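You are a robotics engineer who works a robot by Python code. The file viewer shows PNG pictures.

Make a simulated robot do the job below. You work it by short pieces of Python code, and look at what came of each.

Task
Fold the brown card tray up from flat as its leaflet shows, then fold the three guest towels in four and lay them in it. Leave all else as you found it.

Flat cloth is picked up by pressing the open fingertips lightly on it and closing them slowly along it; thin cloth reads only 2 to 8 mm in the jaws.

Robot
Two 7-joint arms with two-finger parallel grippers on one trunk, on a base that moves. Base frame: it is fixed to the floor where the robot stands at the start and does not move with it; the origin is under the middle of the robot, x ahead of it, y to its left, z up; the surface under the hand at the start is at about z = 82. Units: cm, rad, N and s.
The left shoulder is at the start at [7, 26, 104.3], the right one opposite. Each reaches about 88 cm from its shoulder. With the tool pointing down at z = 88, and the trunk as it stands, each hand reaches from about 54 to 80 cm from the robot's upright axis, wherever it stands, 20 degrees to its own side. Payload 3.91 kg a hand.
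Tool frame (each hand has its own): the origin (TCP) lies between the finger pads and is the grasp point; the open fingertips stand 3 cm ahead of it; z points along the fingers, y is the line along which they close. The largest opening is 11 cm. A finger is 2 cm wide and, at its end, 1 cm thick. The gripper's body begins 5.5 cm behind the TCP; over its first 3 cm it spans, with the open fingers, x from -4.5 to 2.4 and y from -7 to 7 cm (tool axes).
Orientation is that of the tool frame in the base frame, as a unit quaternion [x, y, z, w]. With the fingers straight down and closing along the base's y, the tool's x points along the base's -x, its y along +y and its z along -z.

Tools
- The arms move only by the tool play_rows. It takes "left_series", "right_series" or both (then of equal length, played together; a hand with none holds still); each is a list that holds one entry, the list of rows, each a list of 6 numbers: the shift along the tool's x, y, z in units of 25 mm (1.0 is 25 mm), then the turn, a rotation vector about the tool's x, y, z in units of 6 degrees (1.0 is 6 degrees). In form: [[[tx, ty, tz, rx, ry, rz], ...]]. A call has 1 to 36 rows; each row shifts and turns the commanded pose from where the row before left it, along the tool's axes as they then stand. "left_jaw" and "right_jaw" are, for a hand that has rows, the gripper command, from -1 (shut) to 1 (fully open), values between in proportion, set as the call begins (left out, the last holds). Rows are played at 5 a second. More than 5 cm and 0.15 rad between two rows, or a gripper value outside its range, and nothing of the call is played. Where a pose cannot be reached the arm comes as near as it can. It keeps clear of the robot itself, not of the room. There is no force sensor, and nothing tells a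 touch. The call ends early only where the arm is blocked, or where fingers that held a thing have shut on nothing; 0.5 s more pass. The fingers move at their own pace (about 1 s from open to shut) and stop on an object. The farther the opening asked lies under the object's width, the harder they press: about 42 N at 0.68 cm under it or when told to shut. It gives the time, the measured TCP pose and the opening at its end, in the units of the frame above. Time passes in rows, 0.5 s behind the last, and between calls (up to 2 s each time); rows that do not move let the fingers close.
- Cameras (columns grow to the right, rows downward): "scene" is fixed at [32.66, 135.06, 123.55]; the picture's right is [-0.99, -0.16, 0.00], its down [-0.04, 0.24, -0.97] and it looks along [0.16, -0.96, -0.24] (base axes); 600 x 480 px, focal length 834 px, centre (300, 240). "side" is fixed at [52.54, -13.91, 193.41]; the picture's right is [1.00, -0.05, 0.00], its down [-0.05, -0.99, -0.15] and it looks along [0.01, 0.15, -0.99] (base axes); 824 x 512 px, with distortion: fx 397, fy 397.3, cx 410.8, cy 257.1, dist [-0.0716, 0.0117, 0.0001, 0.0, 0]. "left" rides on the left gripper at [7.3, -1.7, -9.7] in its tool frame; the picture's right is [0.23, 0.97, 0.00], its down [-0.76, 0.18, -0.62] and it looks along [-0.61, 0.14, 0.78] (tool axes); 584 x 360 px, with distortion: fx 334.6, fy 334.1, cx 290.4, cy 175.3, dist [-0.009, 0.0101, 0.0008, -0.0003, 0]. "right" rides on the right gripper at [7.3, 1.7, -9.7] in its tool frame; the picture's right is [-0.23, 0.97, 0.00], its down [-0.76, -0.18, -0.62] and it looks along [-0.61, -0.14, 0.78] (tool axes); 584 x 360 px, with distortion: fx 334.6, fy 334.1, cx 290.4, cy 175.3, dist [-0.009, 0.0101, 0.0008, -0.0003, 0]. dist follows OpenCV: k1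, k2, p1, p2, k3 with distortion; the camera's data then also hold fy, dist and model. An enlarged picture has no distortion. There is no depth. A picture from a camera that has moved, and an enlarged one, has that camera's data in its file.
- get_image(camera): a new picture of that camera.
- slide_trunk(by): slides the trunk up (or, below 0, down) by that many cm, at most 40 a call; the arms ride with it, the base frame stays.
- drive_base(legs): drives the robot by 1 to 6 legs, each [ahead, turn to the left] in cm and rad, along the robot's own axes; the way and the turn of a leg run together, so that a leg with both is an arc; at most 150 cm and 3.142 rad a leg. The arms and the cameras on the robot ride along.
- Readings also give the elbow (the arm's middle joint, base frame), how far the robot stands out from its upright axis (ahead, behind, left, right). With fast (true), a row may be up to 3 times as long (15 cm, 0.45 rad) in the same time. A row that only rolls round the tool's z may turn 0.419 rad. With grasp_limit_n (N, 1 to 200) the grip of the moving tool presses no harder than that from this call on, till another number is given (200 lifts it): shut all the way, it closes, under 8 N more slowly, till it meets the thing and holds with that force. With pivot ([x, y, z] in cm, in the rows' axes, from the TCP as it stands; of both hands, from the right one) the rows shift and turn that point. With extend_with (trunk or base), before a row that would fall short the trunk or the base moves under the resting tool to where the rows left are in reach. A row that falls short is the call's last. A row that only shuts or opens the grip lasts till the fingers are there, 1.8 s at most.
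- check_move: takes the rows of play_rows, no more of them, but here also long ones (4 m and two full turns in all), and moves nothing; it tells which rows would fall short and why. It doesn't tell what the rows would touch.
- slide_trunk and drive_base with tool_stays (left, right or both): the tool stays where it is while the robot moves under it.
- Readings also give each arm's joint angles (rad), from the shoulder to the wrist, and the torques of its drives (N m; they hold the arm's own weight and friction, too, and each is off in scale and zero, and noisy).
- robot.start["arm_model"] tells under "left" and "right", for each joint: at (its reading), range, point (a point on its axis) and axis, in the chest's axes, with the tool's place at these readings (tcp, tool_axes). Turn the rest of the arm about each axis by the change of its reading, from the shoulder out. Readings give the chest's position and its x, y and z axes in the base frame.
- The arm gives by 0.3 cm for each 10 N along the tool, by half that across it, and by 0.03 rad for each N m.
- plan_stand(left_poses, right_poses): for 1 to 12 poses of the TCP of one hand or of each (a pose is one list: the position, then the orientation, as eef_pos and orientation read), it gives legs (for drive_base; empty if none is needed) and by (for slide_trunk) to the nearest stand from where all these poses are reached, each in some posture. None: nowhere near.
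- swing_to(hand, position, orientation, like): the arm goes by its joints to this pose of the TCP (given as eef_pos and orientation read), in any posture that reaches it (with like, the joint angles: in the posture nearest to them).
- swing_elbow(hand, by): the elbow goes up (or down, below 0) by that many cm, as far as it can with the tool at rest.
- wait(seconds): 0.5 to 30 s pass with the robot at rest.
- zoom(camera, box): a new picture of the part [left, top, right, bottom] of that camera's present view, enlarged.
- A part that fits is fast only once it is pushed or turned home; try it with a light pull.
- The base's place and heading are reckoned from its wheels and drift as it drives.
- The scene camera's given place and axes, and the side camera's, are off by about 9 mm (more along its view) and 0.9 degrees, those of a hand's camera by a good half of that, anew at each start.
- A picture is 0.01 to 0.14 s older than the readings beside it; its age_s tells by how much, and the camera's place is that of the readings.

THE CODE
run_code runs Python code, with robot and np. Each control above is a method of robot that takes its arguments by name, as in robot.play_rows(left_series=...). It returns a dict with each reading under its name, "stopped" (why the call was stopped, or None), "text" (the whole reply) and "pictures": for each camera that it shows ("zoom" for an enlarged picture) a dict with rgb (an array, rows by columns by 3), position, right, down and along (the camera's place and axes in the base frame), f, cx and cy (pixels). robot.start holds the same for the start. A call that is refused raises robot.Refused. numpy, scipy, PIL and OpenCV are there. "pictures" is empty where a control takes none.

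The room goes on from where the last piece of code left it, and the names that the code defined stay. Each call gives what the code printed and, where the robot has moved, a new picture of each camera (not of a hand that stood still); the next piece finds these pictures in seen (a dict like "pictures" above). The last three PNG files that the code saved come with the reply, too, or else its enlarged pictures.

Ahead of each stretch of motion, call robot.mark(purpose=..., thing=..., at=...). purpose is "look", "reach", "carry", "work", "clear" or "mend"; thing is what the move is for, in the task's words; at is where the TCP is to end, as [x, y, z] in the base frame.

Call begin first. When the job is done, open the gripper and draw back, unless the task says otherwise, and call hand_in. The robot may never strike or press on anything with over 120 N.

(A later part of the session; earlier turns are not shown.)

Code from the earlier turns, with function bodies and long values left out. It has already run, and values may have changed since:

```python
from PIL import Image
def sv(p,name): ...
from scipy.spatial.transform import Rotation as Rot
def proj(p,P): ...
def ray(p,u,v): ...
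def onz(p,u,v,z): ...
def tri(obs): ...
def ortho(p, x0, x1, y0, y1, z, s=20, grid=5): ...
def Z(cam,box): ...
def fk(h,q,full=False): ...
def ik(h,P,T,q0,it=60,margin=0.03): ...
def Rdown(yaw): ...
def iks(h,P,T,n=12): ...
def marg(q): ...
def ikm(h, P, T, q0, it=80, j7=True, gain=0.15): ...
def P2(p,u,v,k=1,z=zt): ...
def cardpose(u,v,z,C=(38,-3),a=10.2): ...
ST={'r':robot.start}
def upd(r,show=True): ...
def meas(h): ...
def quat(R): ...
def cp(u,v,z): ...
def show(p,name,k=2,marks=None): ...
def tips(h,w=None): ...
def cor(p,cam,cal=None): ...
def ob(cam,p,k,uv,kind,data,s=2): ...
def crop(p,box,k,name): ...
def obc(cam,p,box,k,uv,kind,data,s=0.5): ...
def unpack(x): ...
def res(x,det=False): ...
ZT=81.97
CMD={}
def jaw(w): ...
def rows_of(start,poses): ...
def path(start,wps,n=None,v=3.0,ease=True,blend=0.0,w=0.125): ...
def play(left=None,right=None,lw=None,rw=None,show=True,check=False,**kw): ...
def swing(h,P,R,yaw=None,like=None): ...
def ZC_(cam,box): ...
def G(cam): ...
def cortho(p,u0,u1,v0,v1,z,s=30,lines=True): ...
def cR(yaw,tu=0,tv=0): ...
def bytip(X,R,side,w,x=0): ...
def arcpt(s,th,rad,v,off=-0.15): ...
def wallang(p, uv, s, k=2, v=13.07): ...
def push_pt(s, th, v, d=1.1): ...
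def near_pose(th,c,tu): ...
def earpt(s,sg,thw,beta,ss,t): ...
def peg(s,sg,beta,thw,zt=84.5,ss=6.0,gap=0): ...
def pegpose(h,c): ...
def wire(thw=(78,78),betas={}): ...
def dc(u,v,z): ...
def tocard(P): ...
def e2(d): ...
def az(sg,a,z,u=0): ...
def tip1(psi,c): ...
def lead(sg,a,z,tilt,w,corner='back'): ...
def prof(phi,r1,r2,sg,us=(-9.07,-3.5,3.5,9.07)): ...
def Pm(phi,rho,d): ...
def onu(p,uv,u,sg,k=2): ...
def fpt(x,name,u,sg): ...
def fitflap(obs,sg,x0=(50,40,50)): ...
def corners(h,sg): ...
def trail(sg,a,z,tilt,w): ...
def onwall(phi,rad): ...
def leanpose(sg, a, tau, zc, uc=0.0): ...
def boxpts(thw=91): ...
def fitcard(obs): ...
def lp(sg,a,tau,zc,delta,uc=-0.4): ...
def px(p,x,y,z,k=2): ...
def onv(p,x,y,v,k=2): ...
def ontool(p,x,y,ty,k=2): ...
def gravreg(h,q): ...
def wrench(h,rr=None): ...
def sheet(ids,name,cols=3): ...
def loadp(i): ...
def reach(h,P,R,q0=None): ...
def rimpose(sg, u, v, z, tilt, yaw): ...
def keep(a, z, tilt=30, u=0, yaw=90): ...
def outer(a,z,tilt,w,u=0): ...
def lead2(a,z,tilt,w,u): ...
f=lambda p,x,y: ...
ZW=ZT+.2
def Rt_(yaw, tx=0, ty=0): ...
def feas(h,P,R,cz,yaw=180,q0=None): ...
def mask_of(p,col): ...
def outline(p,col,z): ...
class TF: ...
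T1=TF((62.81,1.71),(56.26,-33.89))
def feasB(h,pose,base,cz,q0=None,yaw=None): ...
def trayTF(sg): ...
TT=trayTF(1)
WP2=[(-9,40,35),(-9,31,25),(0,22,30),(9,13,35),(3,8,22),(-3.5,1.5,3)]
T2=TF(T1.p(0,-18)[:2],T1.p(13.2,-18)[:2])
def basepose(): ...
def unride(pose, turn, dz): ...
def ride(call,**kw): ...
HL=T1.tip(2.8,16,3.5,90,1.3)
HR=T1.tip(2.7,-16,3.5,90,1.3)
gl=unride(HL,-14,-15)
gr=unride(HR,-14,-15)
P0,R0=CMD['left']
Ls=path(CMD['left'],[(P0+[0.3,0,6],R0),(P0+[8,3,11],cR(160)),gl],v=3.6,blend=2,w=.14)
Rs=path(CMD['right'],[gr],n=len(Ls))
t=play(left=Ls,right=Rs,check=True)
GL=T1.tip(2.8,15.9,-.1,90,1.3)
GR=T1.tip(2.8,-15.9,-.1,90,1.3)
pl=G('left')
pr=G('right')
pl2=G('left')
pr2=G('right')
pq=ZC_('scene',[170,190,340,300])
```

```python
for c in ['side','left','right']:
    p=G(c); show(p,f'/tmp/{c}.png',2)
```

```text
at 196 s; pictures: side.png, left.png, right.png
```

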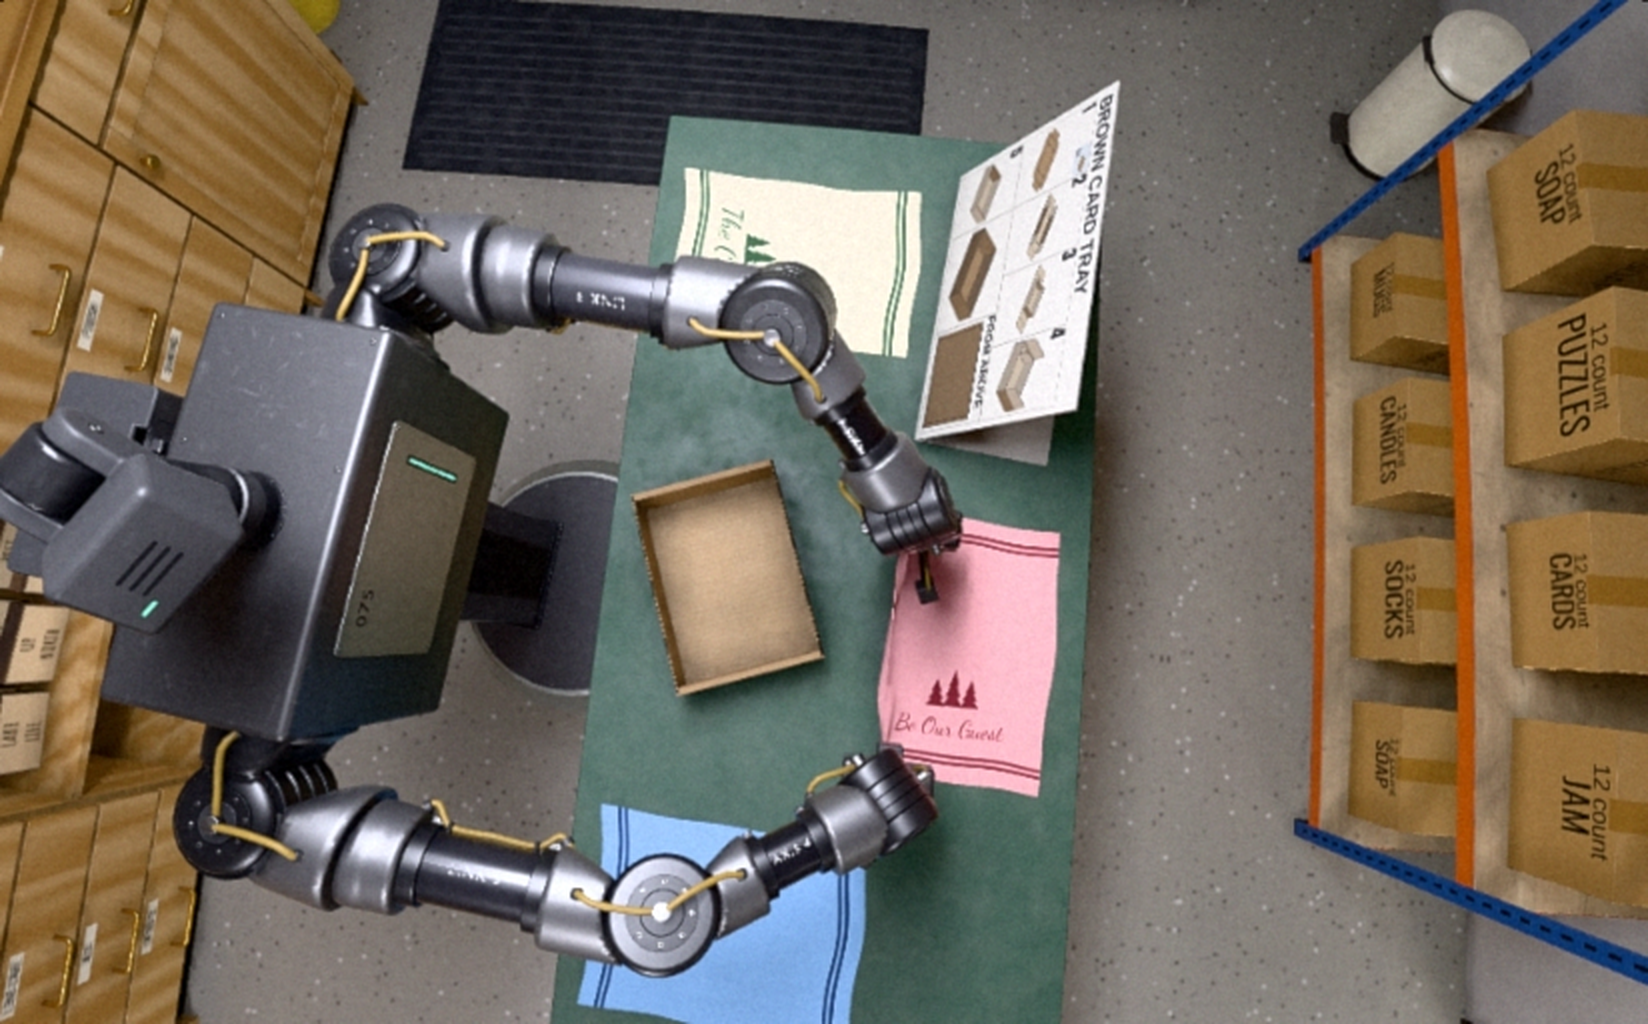

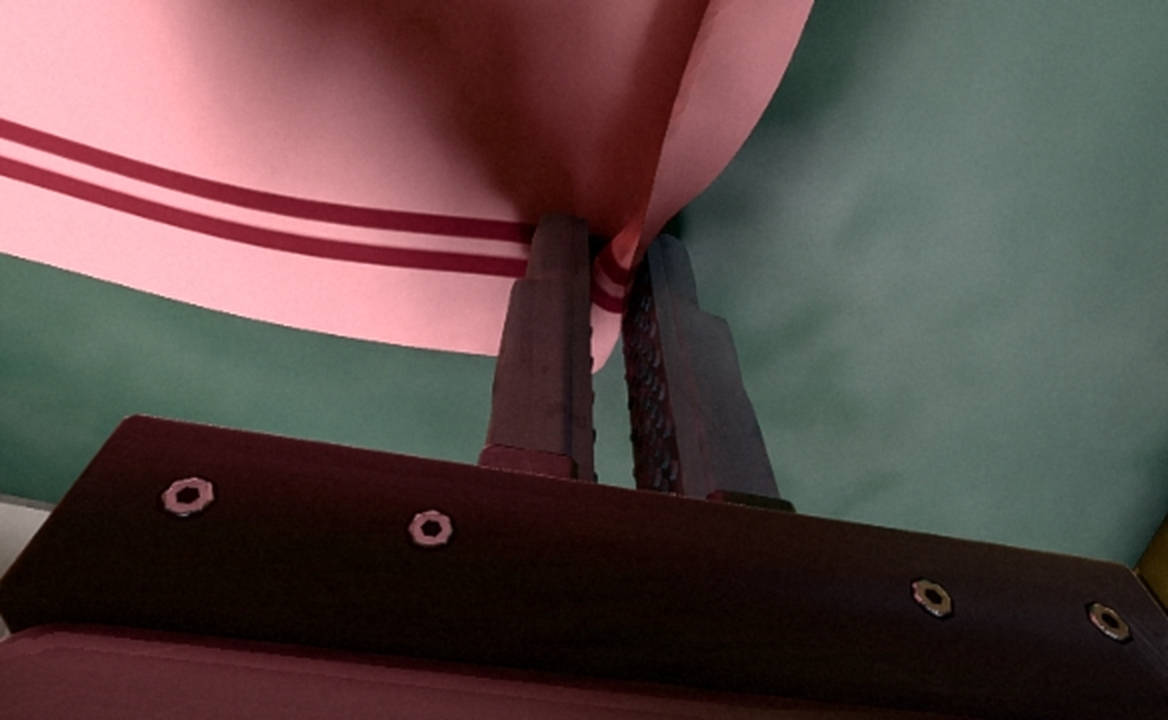

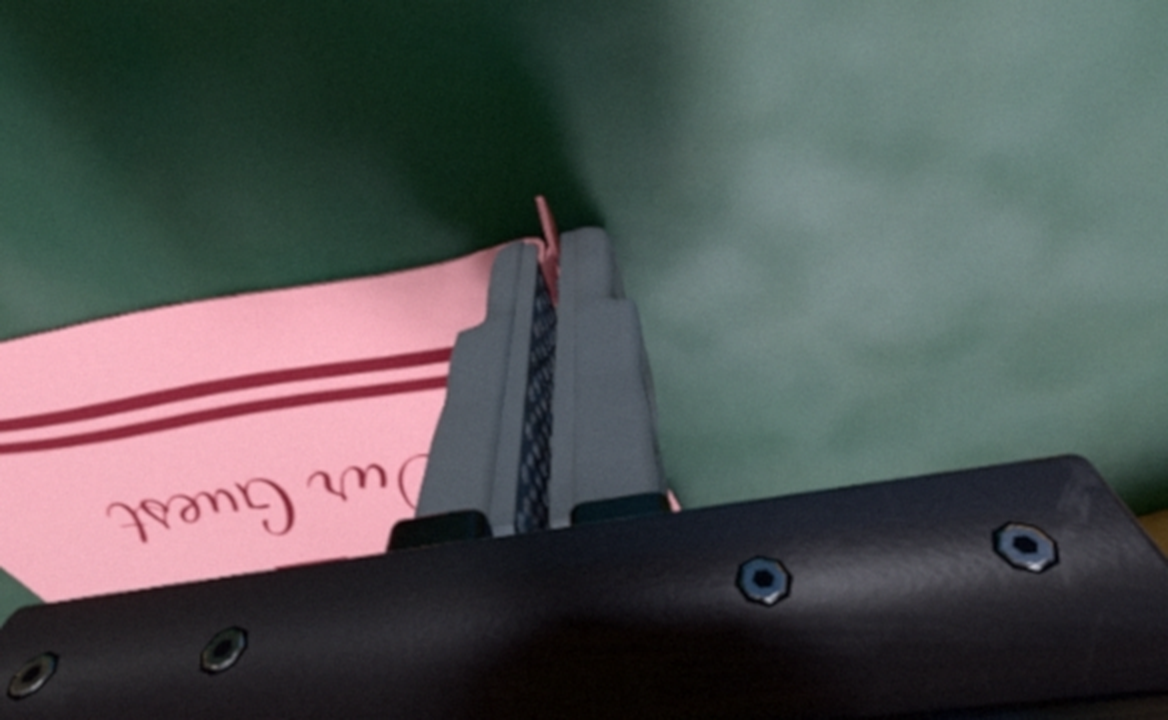

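```python
for d,h,tl in [(2.5,12,5),(0,26.5,5),(-2,26.5,5),(-2,26.5,0),(2,21,12),(7,15,22),(12,9,30),(7,6,18),(1.5,1,4)]:
    o=[]
    for hd,t in (('left',15.7),('right',-15.7)):
        q,e,m=reach(hd,*T1.tip(d,t,h,90,tl)); o.append((round(float(e),2),np.round(m.min(),2),int(m.argmin())))
    print(d,h,tl,o)
print(T1.inv(np.array([cp(u,v,0) for u in(-9.8,9.8) for v in (-13,13)])))
p=G('side'); o=T1.inv(outline(p,'pink',ZW)); 
for t in range(-18,19,3):
    m=abs(o[:,1]-t)<.3
    if m.any(): print(t,o[m,0].min().round(1),o[m,0].max().round(1))
print(o[:,1].min(),o[:,1].max())
```

```text
2.5 12 5 [(0.0, np.float64(0.37), 4), (0.0, np.float64(0.36), 4)]
0 26.5 5 [(0.0, np.float64(0.34), 4), (0.0, np.float64(0.32), 4)]
-2 26.5 5 [(0.0, np.float64(0.36), 4), (0.0, np.float64(0.33), 4)]
-2 26.5 0 [(0.0, np.float64(0.34), 2), (0.0, np.float64(0.3), 2)]
2 21 12 [(0.0, np.float64(0.37), 4), (0.0, np.float64(0.37), 4)]
7 15 22 [(0.0, np.float64(0.4), 4), (0.0, np.float64(0.41), 4)]
12 9 30 [(0.0, np.float64(0.46), 4), (0.0, np.float64(0.5), 4)]
7 6 18 [(0.0, np.float64(0.42), 4), (0.0, np.float64(0.43), 4)]
1.5 1 4 [(0.0, np.float64(0.4), 4), (0.0, np.float64(0.38), 4)]
[[-25.54   -8.874]
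 [-35.189  15.269]
 [ -7.339  -1.6  ]
 [-16.989  22.544]]
-18 7.9 9.3
-15 4.9 23.8
-12 1.8 23.8
-9 1.2 23.8
-6 0.9 23.8
-3 0.8 24.1
0 1.0 24.4
3 1.2 24.5
6 1.5 24.2
9 1.4 24.0
12 1.1 23.7
15 6.4 23.8
18 9.8 23.8
-19.233981414274574 19.217148007894714
at 196 s; pictures: none, as the robot has not moved
```

```python
def two(T,wps,tl,tr,yl=90,yr=90,**kw):
    L=path(CMD['left'],[T.tip(d,tl,h,yl,a) for d,h,a in wps],**kw)
    kw2=dict(kw); kw2['n']=len(L)
    R=path(CMD['right'],[T.tip(d,tr,h,yr,a) for d,h,a in wps],**kw2)
    return L,R
L,R=two(T1,[(2.8,2,1.5),(2,13,3),(-2,26.8,3)],15.75,-15.75,v=2.4,blend=3)
robot.mark(purpose='work',thing='pink guest towel',at=L[-1][0].tolist())
r=play([CMD['left']]*2+L,[CMD['right']]*2+R,0,0,grasp_limit_n=200)
for c in ['scene','side']:
    p=G(c); show(p,f'/tmp/{c}.png',2)
```

```text
t 200.1 stopped None
  left [ 60.25  -0.4  111.57] [-0.64, 0.768, -0.017, 0.015] w 0.25 q [ 2.154  0.197 -2.084  1.445 -1.248  0.569 -1.874] tau [17.27  1.34  6.06 -3.52  0.08 -0.16 -0.04]
  right [ 54.5  -31.06 111.72] [-0.639, 0.769, -0.019, 0.016] w 0.31 q [ 2.142  0.229 -2.11   1.375 -1.269  0.576  1.038] tau [23.29  1.38  5.88 -1.42  0.   -0.21  0.06]
  TEXT: ["left joints allow a turn about the tool's z of: [1.396, -4.887]", "right joints allow a turn about the tool's z of: [1.92, -4.189]"]
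   left rows 18 meas-cmd [-0.014 -0.19  -0.196] [0.145 0.383 0.038]
   right rows 18 meas-cmd [-0.064  0.13  -0.046] [ 0.046  0.148 -0.125]
at 201 s; pictures: scene, right, left, side, scene.png, side.png
```

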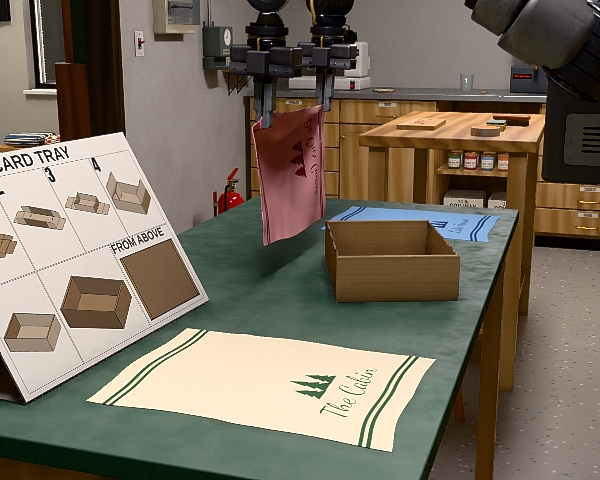

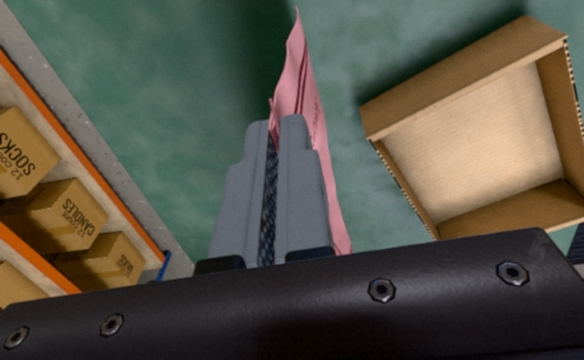

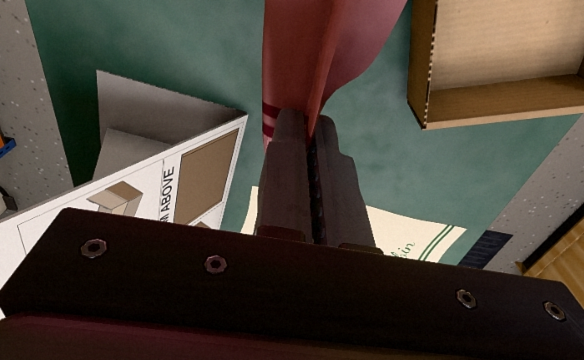

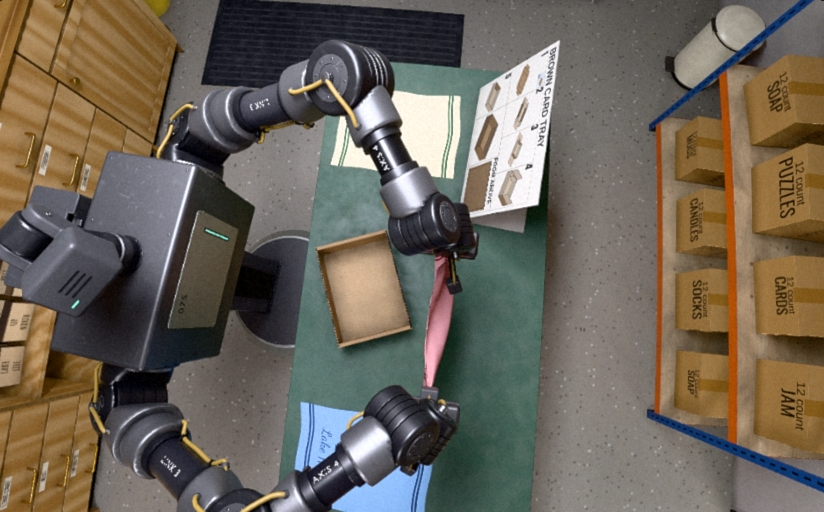

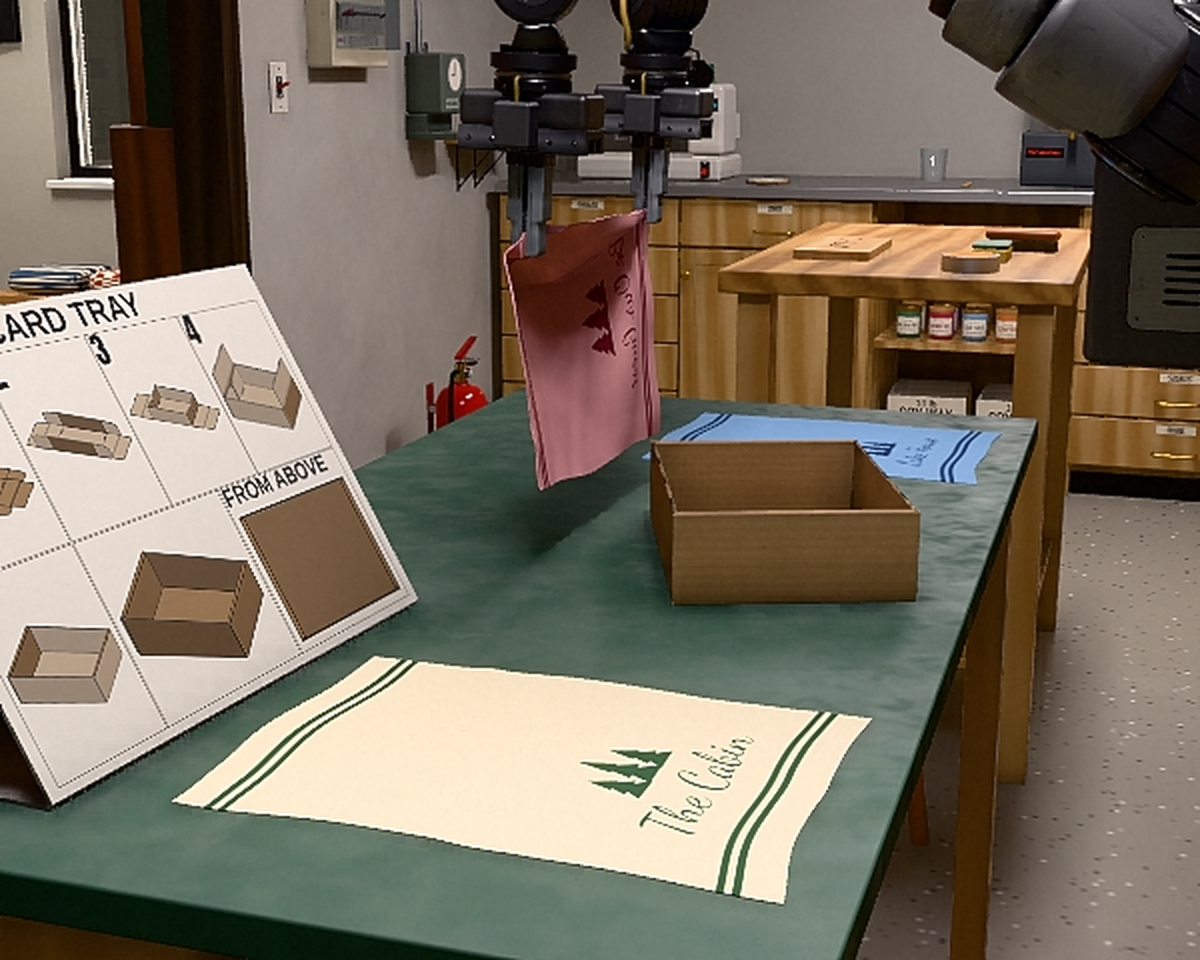

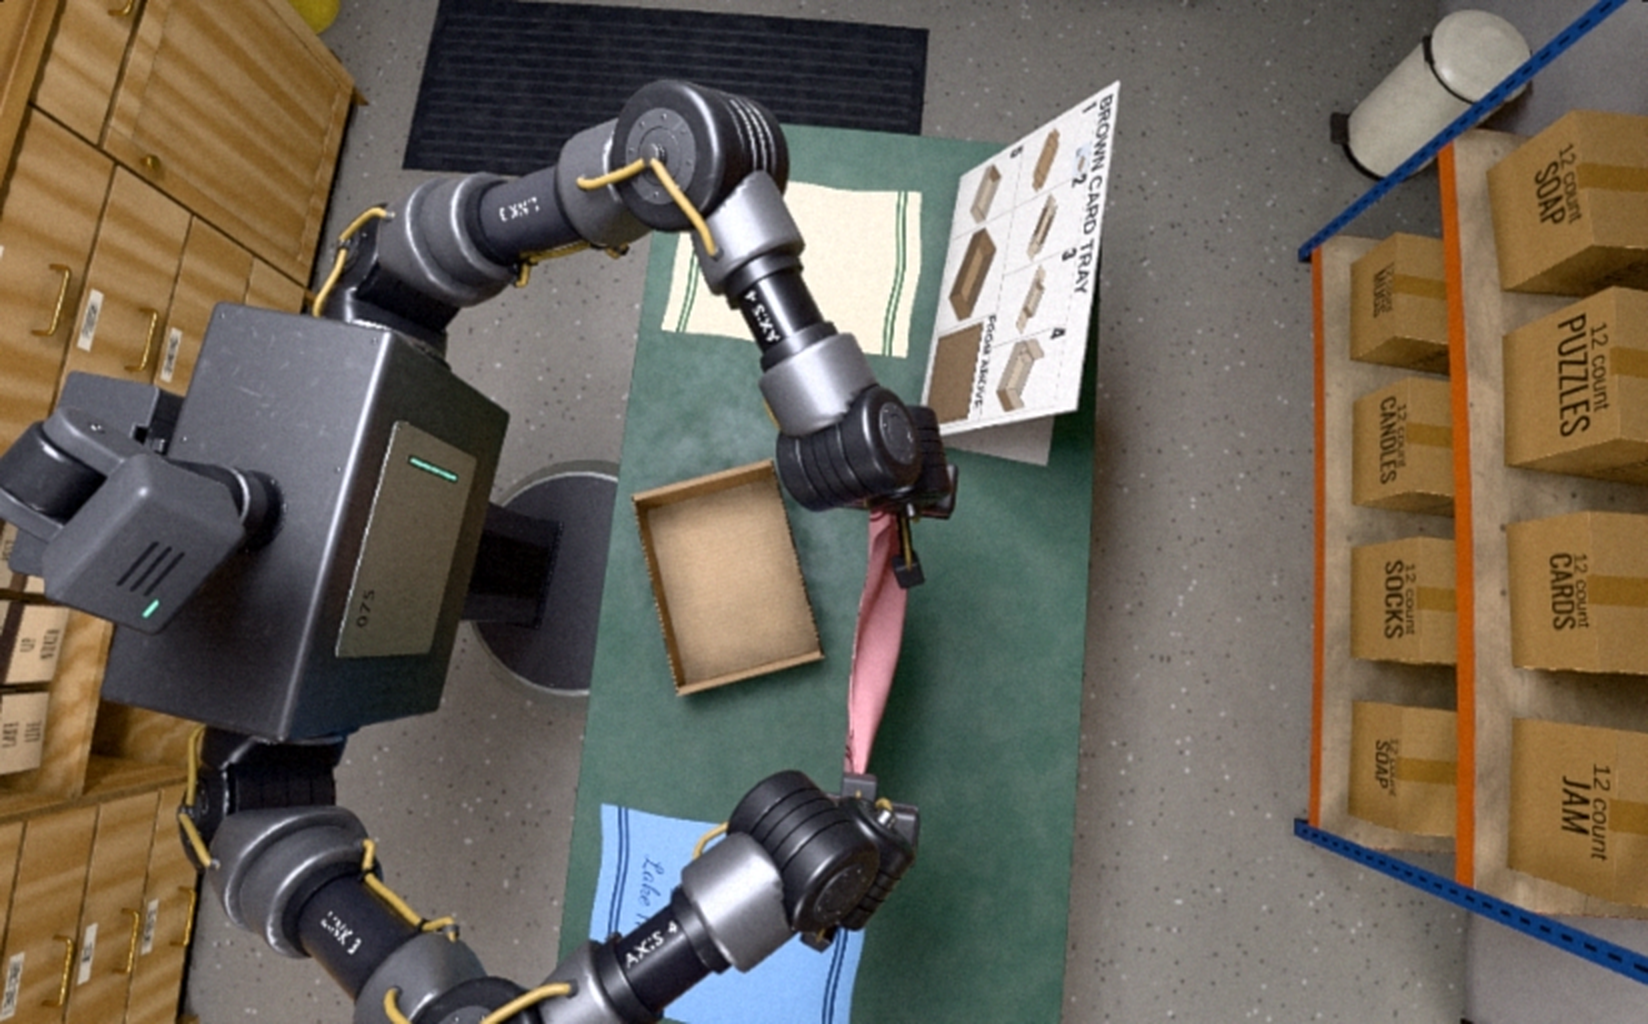

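```python
p=ZC_('scene',[220,90,380,270]); show(p,'/tmp/a.png',2)
ps=G('scene')
def ont(p,u,v,T,t):
    d=ray(p,u,v); s=(t-(p['position'][:2]-T.o)@T.e)/(d[:2]@T.e); X=p['position']+s*d
    return np.r_[T.inv(X),X[2]-ZT].round(2)
print(ont(ps,541/2,489/2,T1,18),ont(ps,660/2,431/2,T1,-17),ont(ps,505/2,256/2,T1,19),ont(ps,600/2,470/2,T1,0))
print(ont(ps,533/2,256/2,T1,15.75))
p=ZC_('side',[390,240,490,400]); show(p,'/tmp/b.png',2)
```

```text
[-3.93 18.    7.35] [ -3.27 -17.     5.22] [-1.4  19.   26.81] [-2.75  0.    4.85]
[-2.53 15.75 26.52]
at 202 s; pictures: a.png, b.png
```

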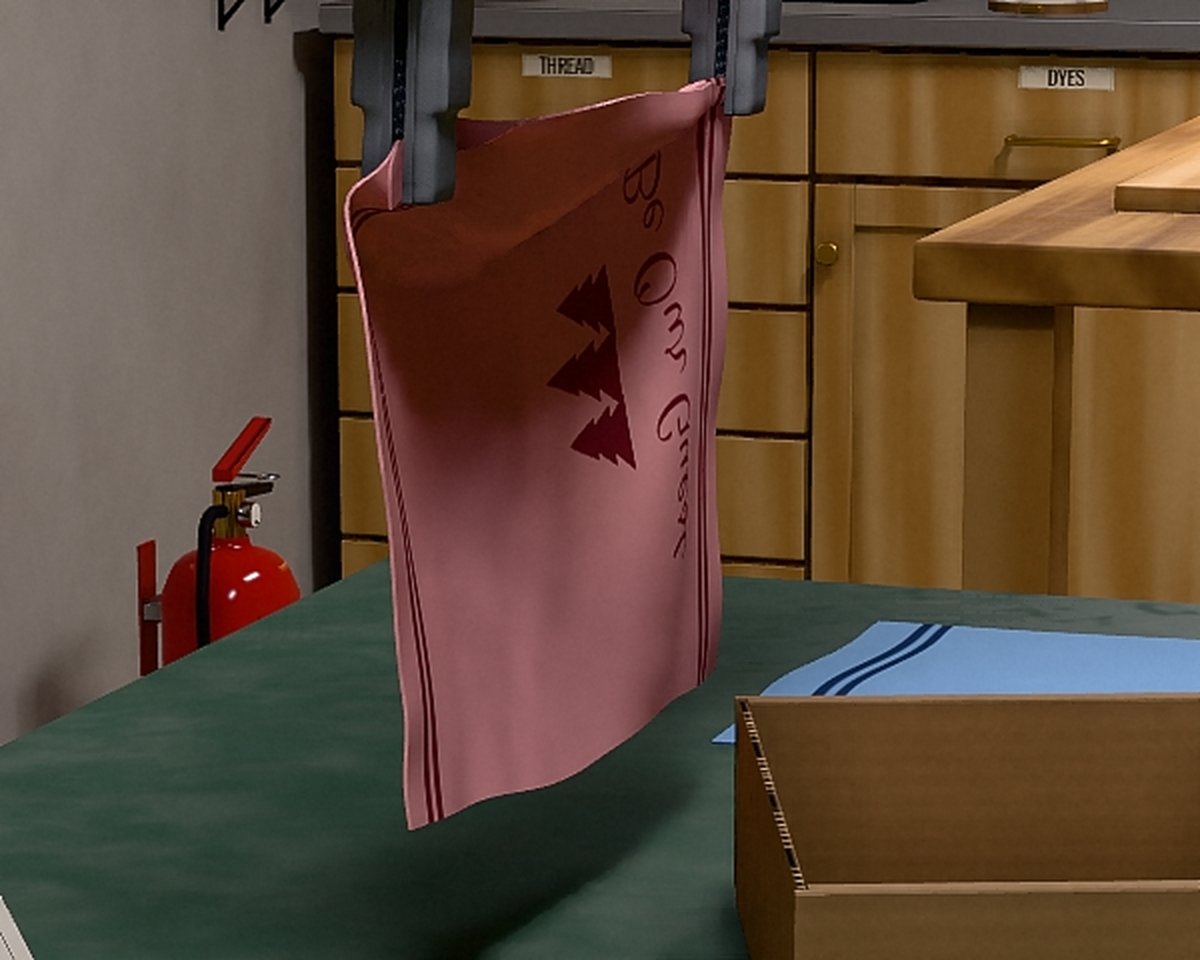

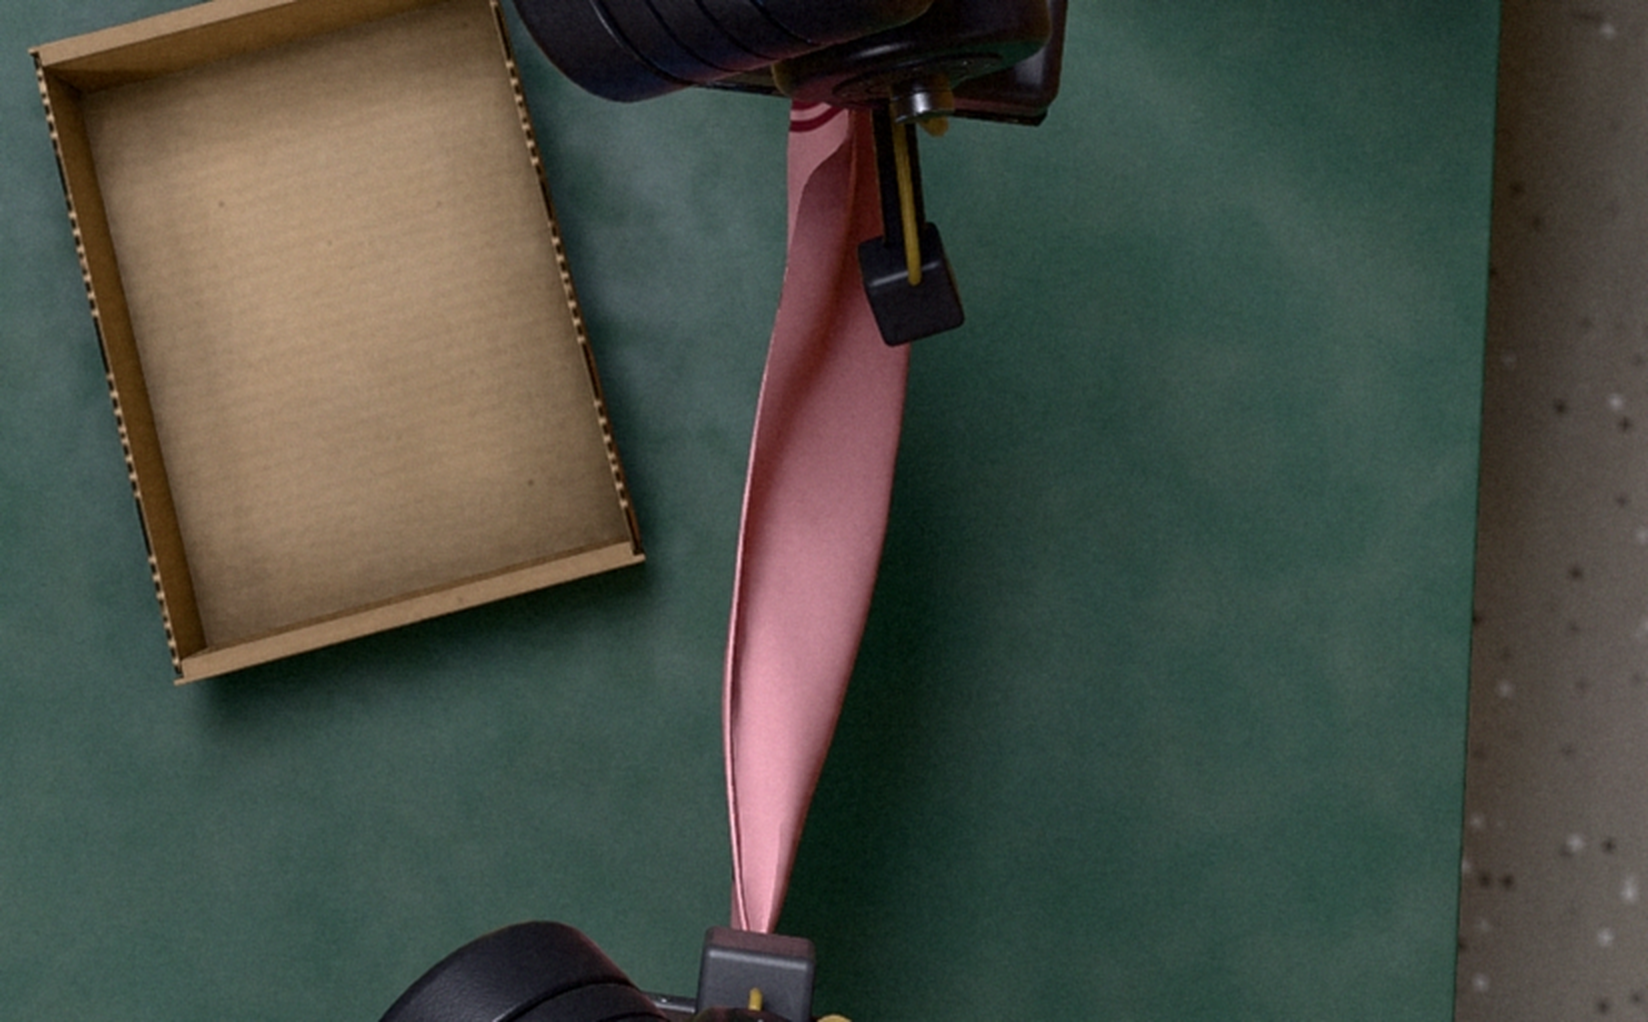

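```python
L,R=two(T1,[(-1.8,21.8,6),(2.2,18.5,14),(6.5,14.3,22),(10.8,9.3,28)],15.75,-15.75,v=2.0,blend=1.5)
robot.mark(purpose='work',thing='pink guest towel',at=L[-1][0].tolist())
r=play(L,R)
p=ZC_('scene',[180,170,380,330]); show(p,'/tmp/a.png',2)
p=ZC_('side',[390,240,530,410]); show(p,'/tmp/b.png',2)
```

```text
t 206.3 stopped None
  left [71.54 -2.41 93.73] [-0.623, 0.745, -0.182, 0.154] w 0.25 q [ 1.772  0.188 -2.157  1.316 -0.922 -0.131 -1.908] tau [20.11  0.    7.04 -2.56  0.23 -0.47 -0.02]
  right [ 65.83 -33.23  93.9 ] [-0.619, 0.748, -0.184, 0.153] w 0.31 q [ 1.747  0.239 -2.124  1.251 -0.866 -0.087  1.011] tau [27.4   1.33  6.57 -0.12  0.55 -0.58  0.05]
  TEXT: ["left joints allow a turn about the tool's z of: [1.222, -5.411]", "right joints allow a turn about the tool's z of: [2.618, -4.189]"]
   left rows 15 meas-cmd [-0.082 -0.111 -0.189] [0.226 0.381 0.271]
   right rows 15 meas-cmd [-0.092  0.049 -0.019] [ 0.118  0.292 -0.341]
at 206 s; pictures: scene, right, left, side, a.png, b.png
```

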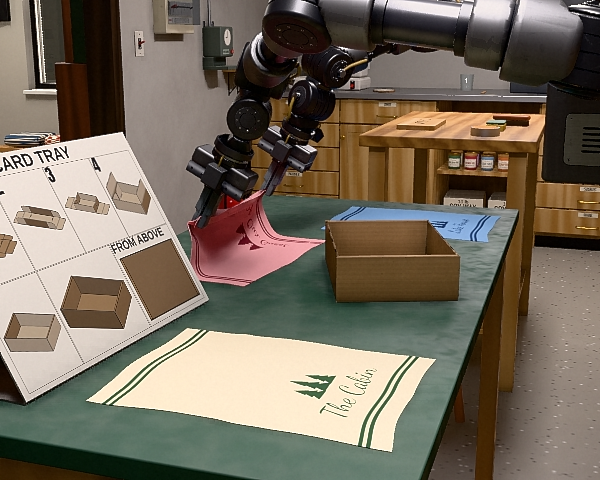

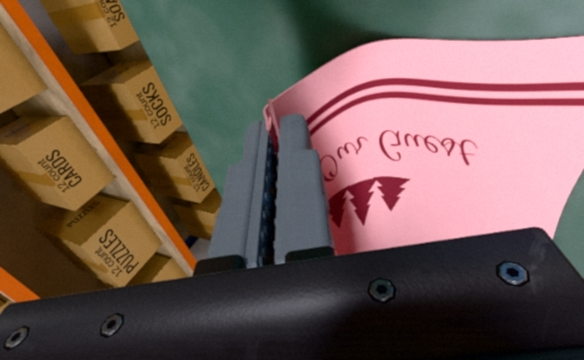

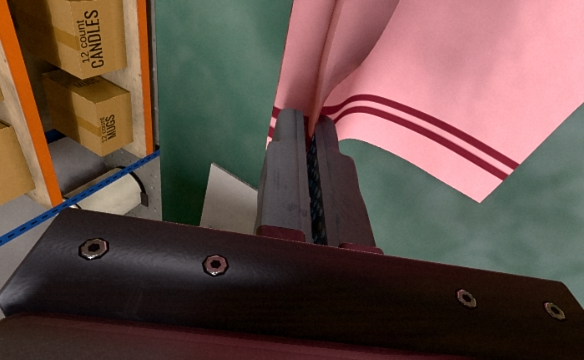

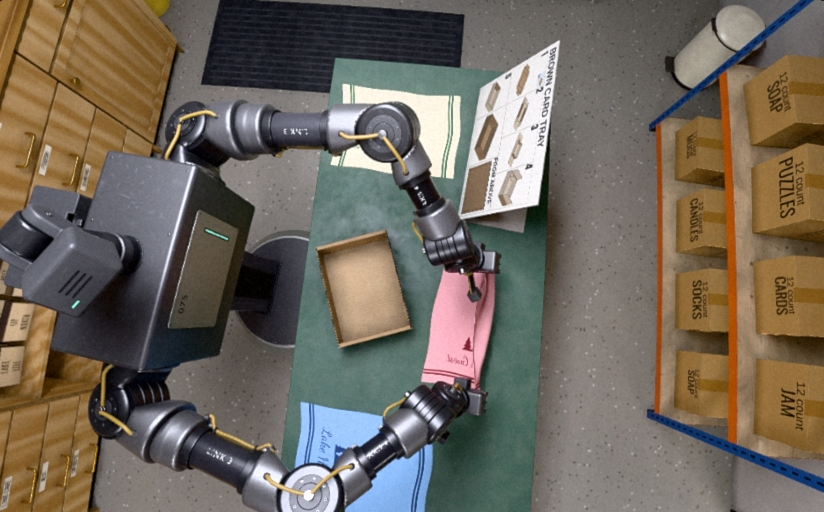

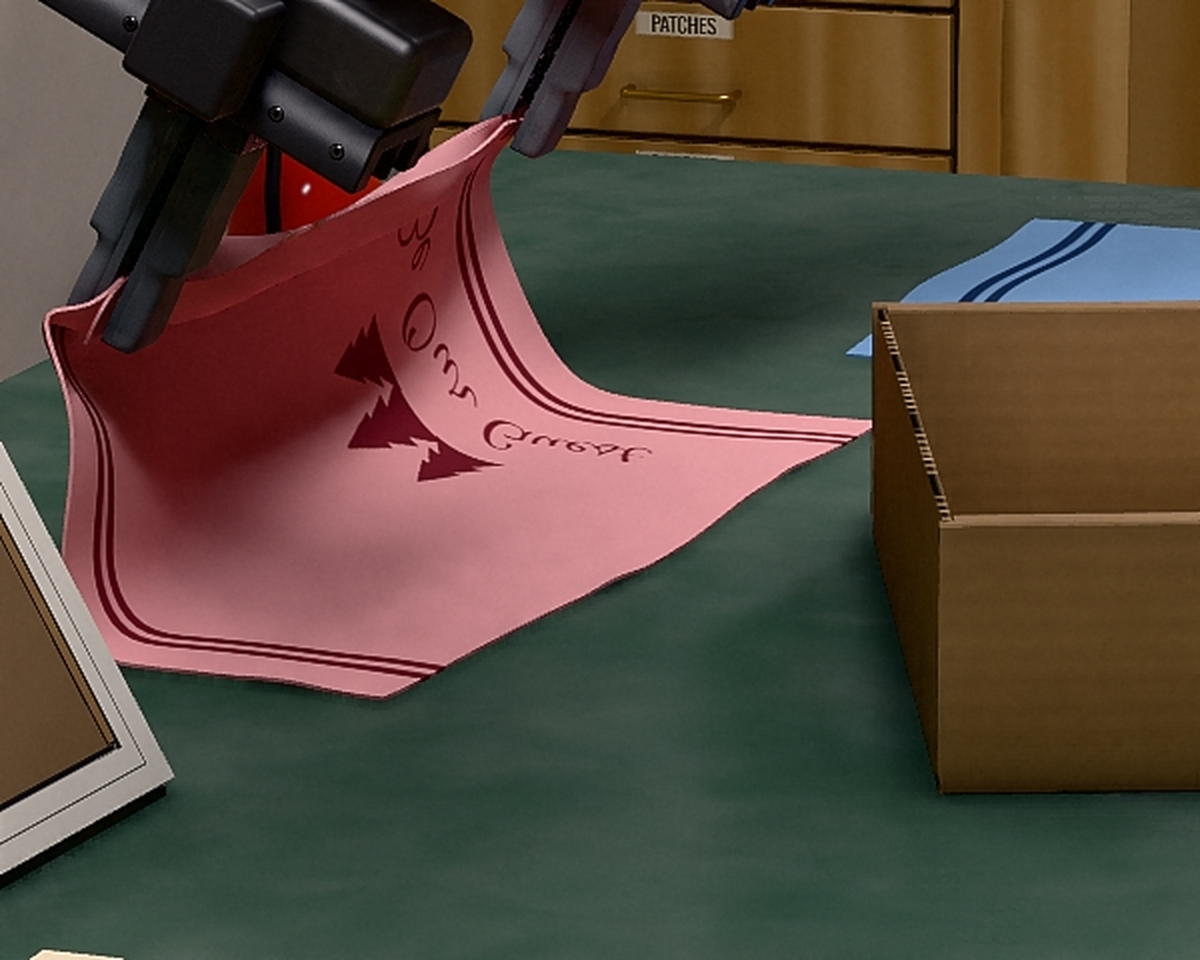

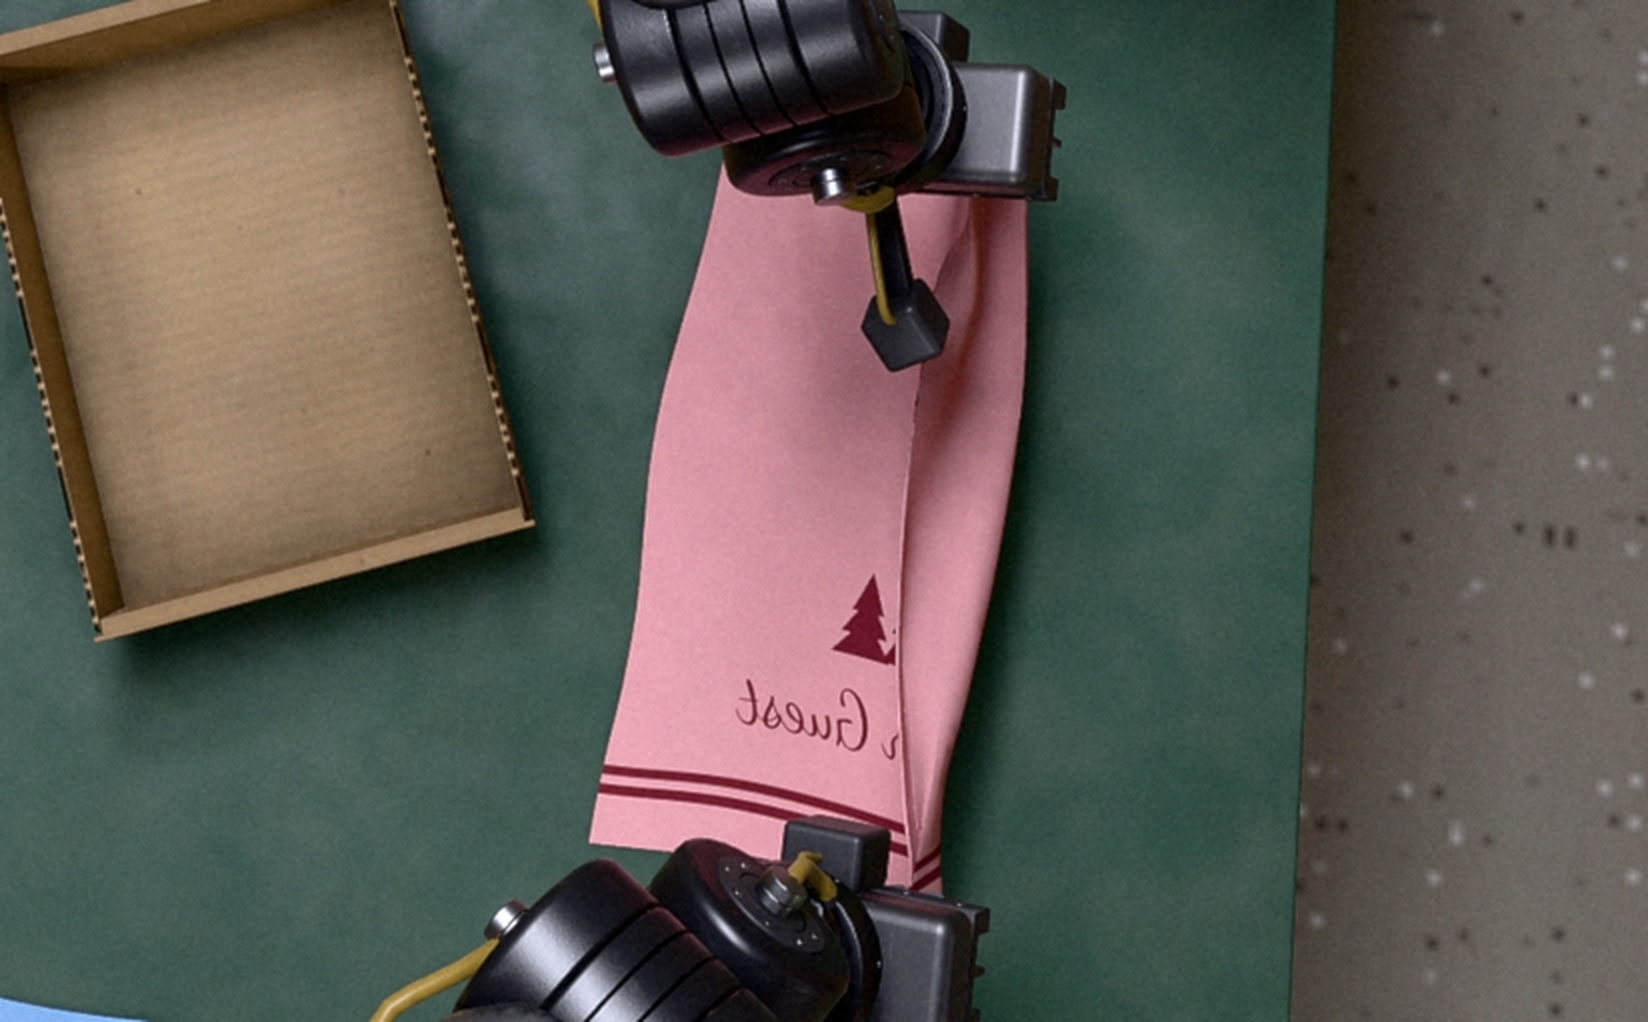

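```python
for x,y in [(590,843),(603,767),(640,560),(655,430),(722,165)]: print(T1.inv(px(p,x,y,ZW)).round(2))
pl=G('left'); print('left corner',T1.inv(onz(pl,480,203,ZW)).round(2), T1.inv(onz(pl,518,166,ZW)).round(2))
pr=G('right'); print('right side',[T1.inv(onz(pr,u,v,ZW)).round(2) for u,v in [(583,37),(480,39),(556,232)]])
show(pr,'/tmp/a.png',2); show(pl,'/tmp/b.png',2)
```

```text
[ -2.82 -16.2 ]
[ -2.62 -12.8 ]
[-2.   -3.36]
[-1.98  2.65]
[-0.22 15.4 ]
left corner [ 0.18 20.15] [-0.16 16.78]
right side [array([ -0.39, -15.95]), array([  3.67, -16.16]), array([-2.01, -3.15])]
at 206 s; pictures: a.png, b.png
```

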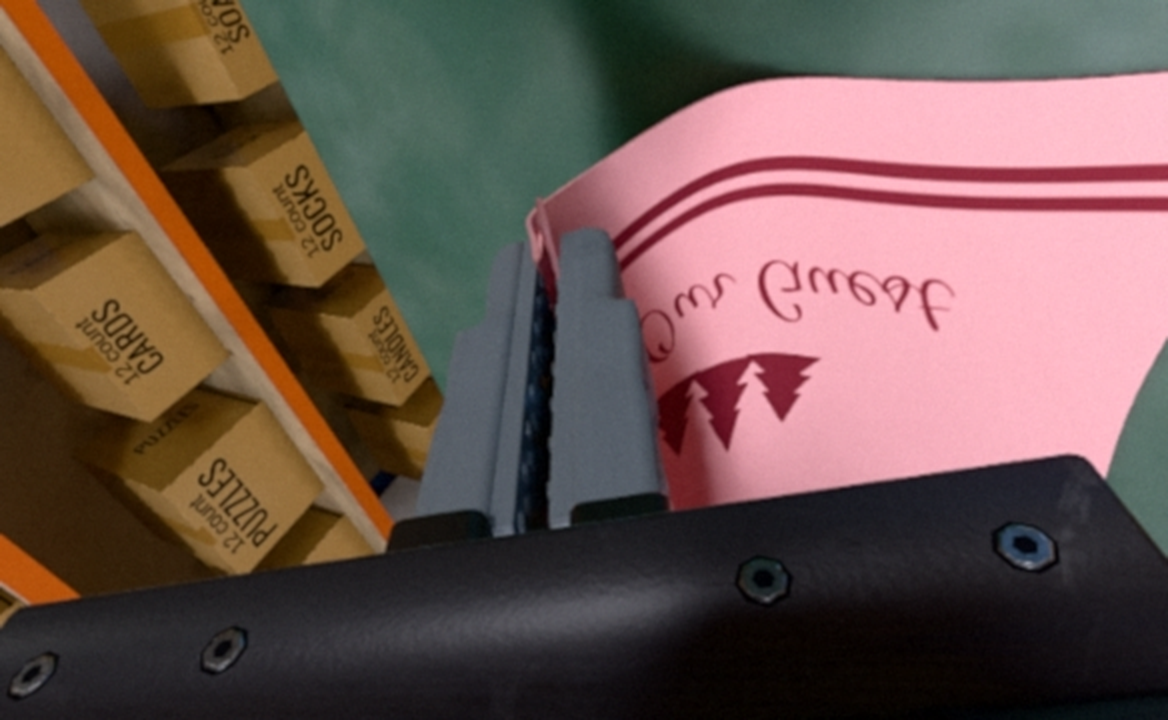

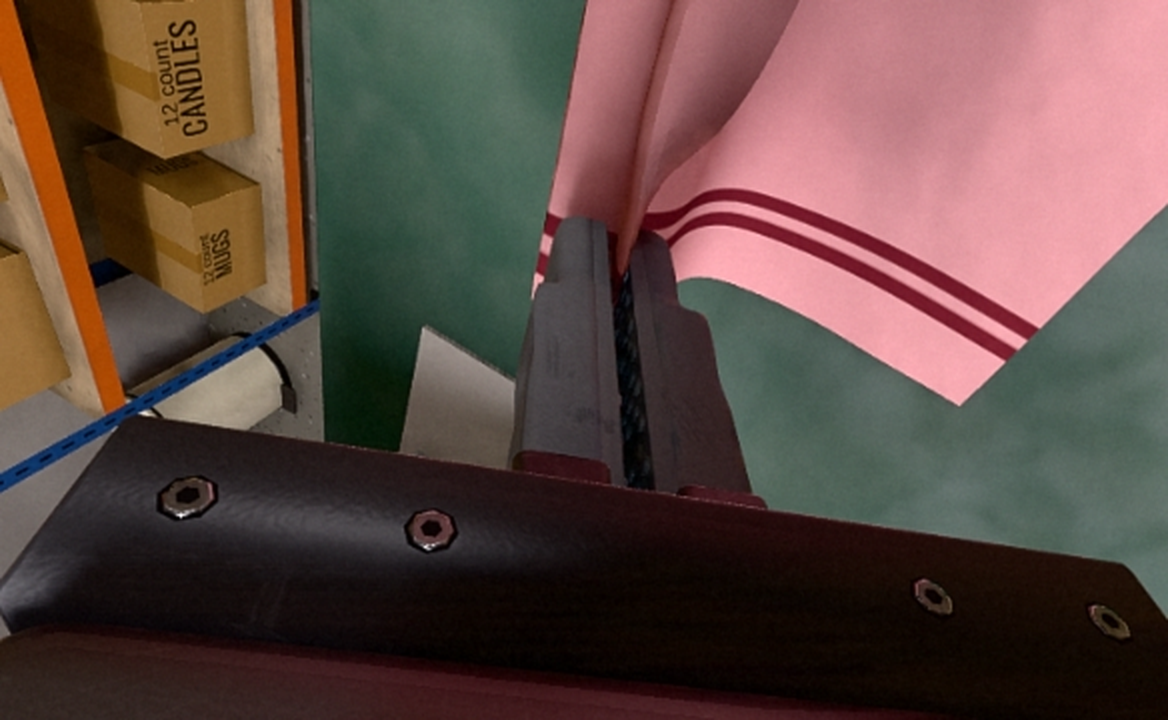

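```python
T1b=TF(T1.p(0.18,20.15)[:2],T1.p(-2.82,-16.2)[:2]); print(T1b.a)
print([T1b.inv(CMD[h][0]+3*CMD[h][1][:,2]) for h in ('left','right')])
L,R=two(T1b,[(11.3,6.2,22),(8.3,3.4,12),(5.0,1.4,0)],14.55,-16.95,v=1.6,blend=1.5)
robot.mark(purpose='work',thing='pink guest towel',at=L[-1][0].tolist())
r=play(L,R)
p=ZC_('scene',[180,190,340,310]); show(p,'/tmp/a.png',2)
p=ZC_('side',[390,240,530,410]); show(p,'/tmp/b.png',2)
```

```text
-15.143168329068002
[array([10.946, 14.725]), array([ 13.537, -16.668])]
t 208.7 stopped None
  left [67.09 -1.28 86.21] [-0.609, 0.793, 0.001, -0.003] w 0.25 q [ 1.613  0.047 -2.199  0.888 -1.084  0.419 -2.229] tau [20.44  0.22  4.8  -2.72  0.01 -0.1  -0.05]
  right [ 58.96 -31.44  86.36] [-0.606, 0.795, 0.0, -0.001] w 0.31 q [ 1.614  0.101 -2.147  0.953 -1.114  0.356  0.946] tau [27.69  1.35  4.9   0.28 -0.07 -0.12  0.07]
  TEXT: ["left joints allow a turn about the tool's z of: [1.047, -5.585]", "right joints allow a turn about the tool's z of: [2.269, -4.189]"]
   left rows 9 meas-cmd [-0.131 -0.11  -0.16 ] [-0.118  0.343  0.19 ]
   right rows 9 meas-cmd [-0.033  0.136 -0.01 ] [-0.07   0.091 -0.223]
at 209 s; pictures: scene, right, left, side, a.png, b.png
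```

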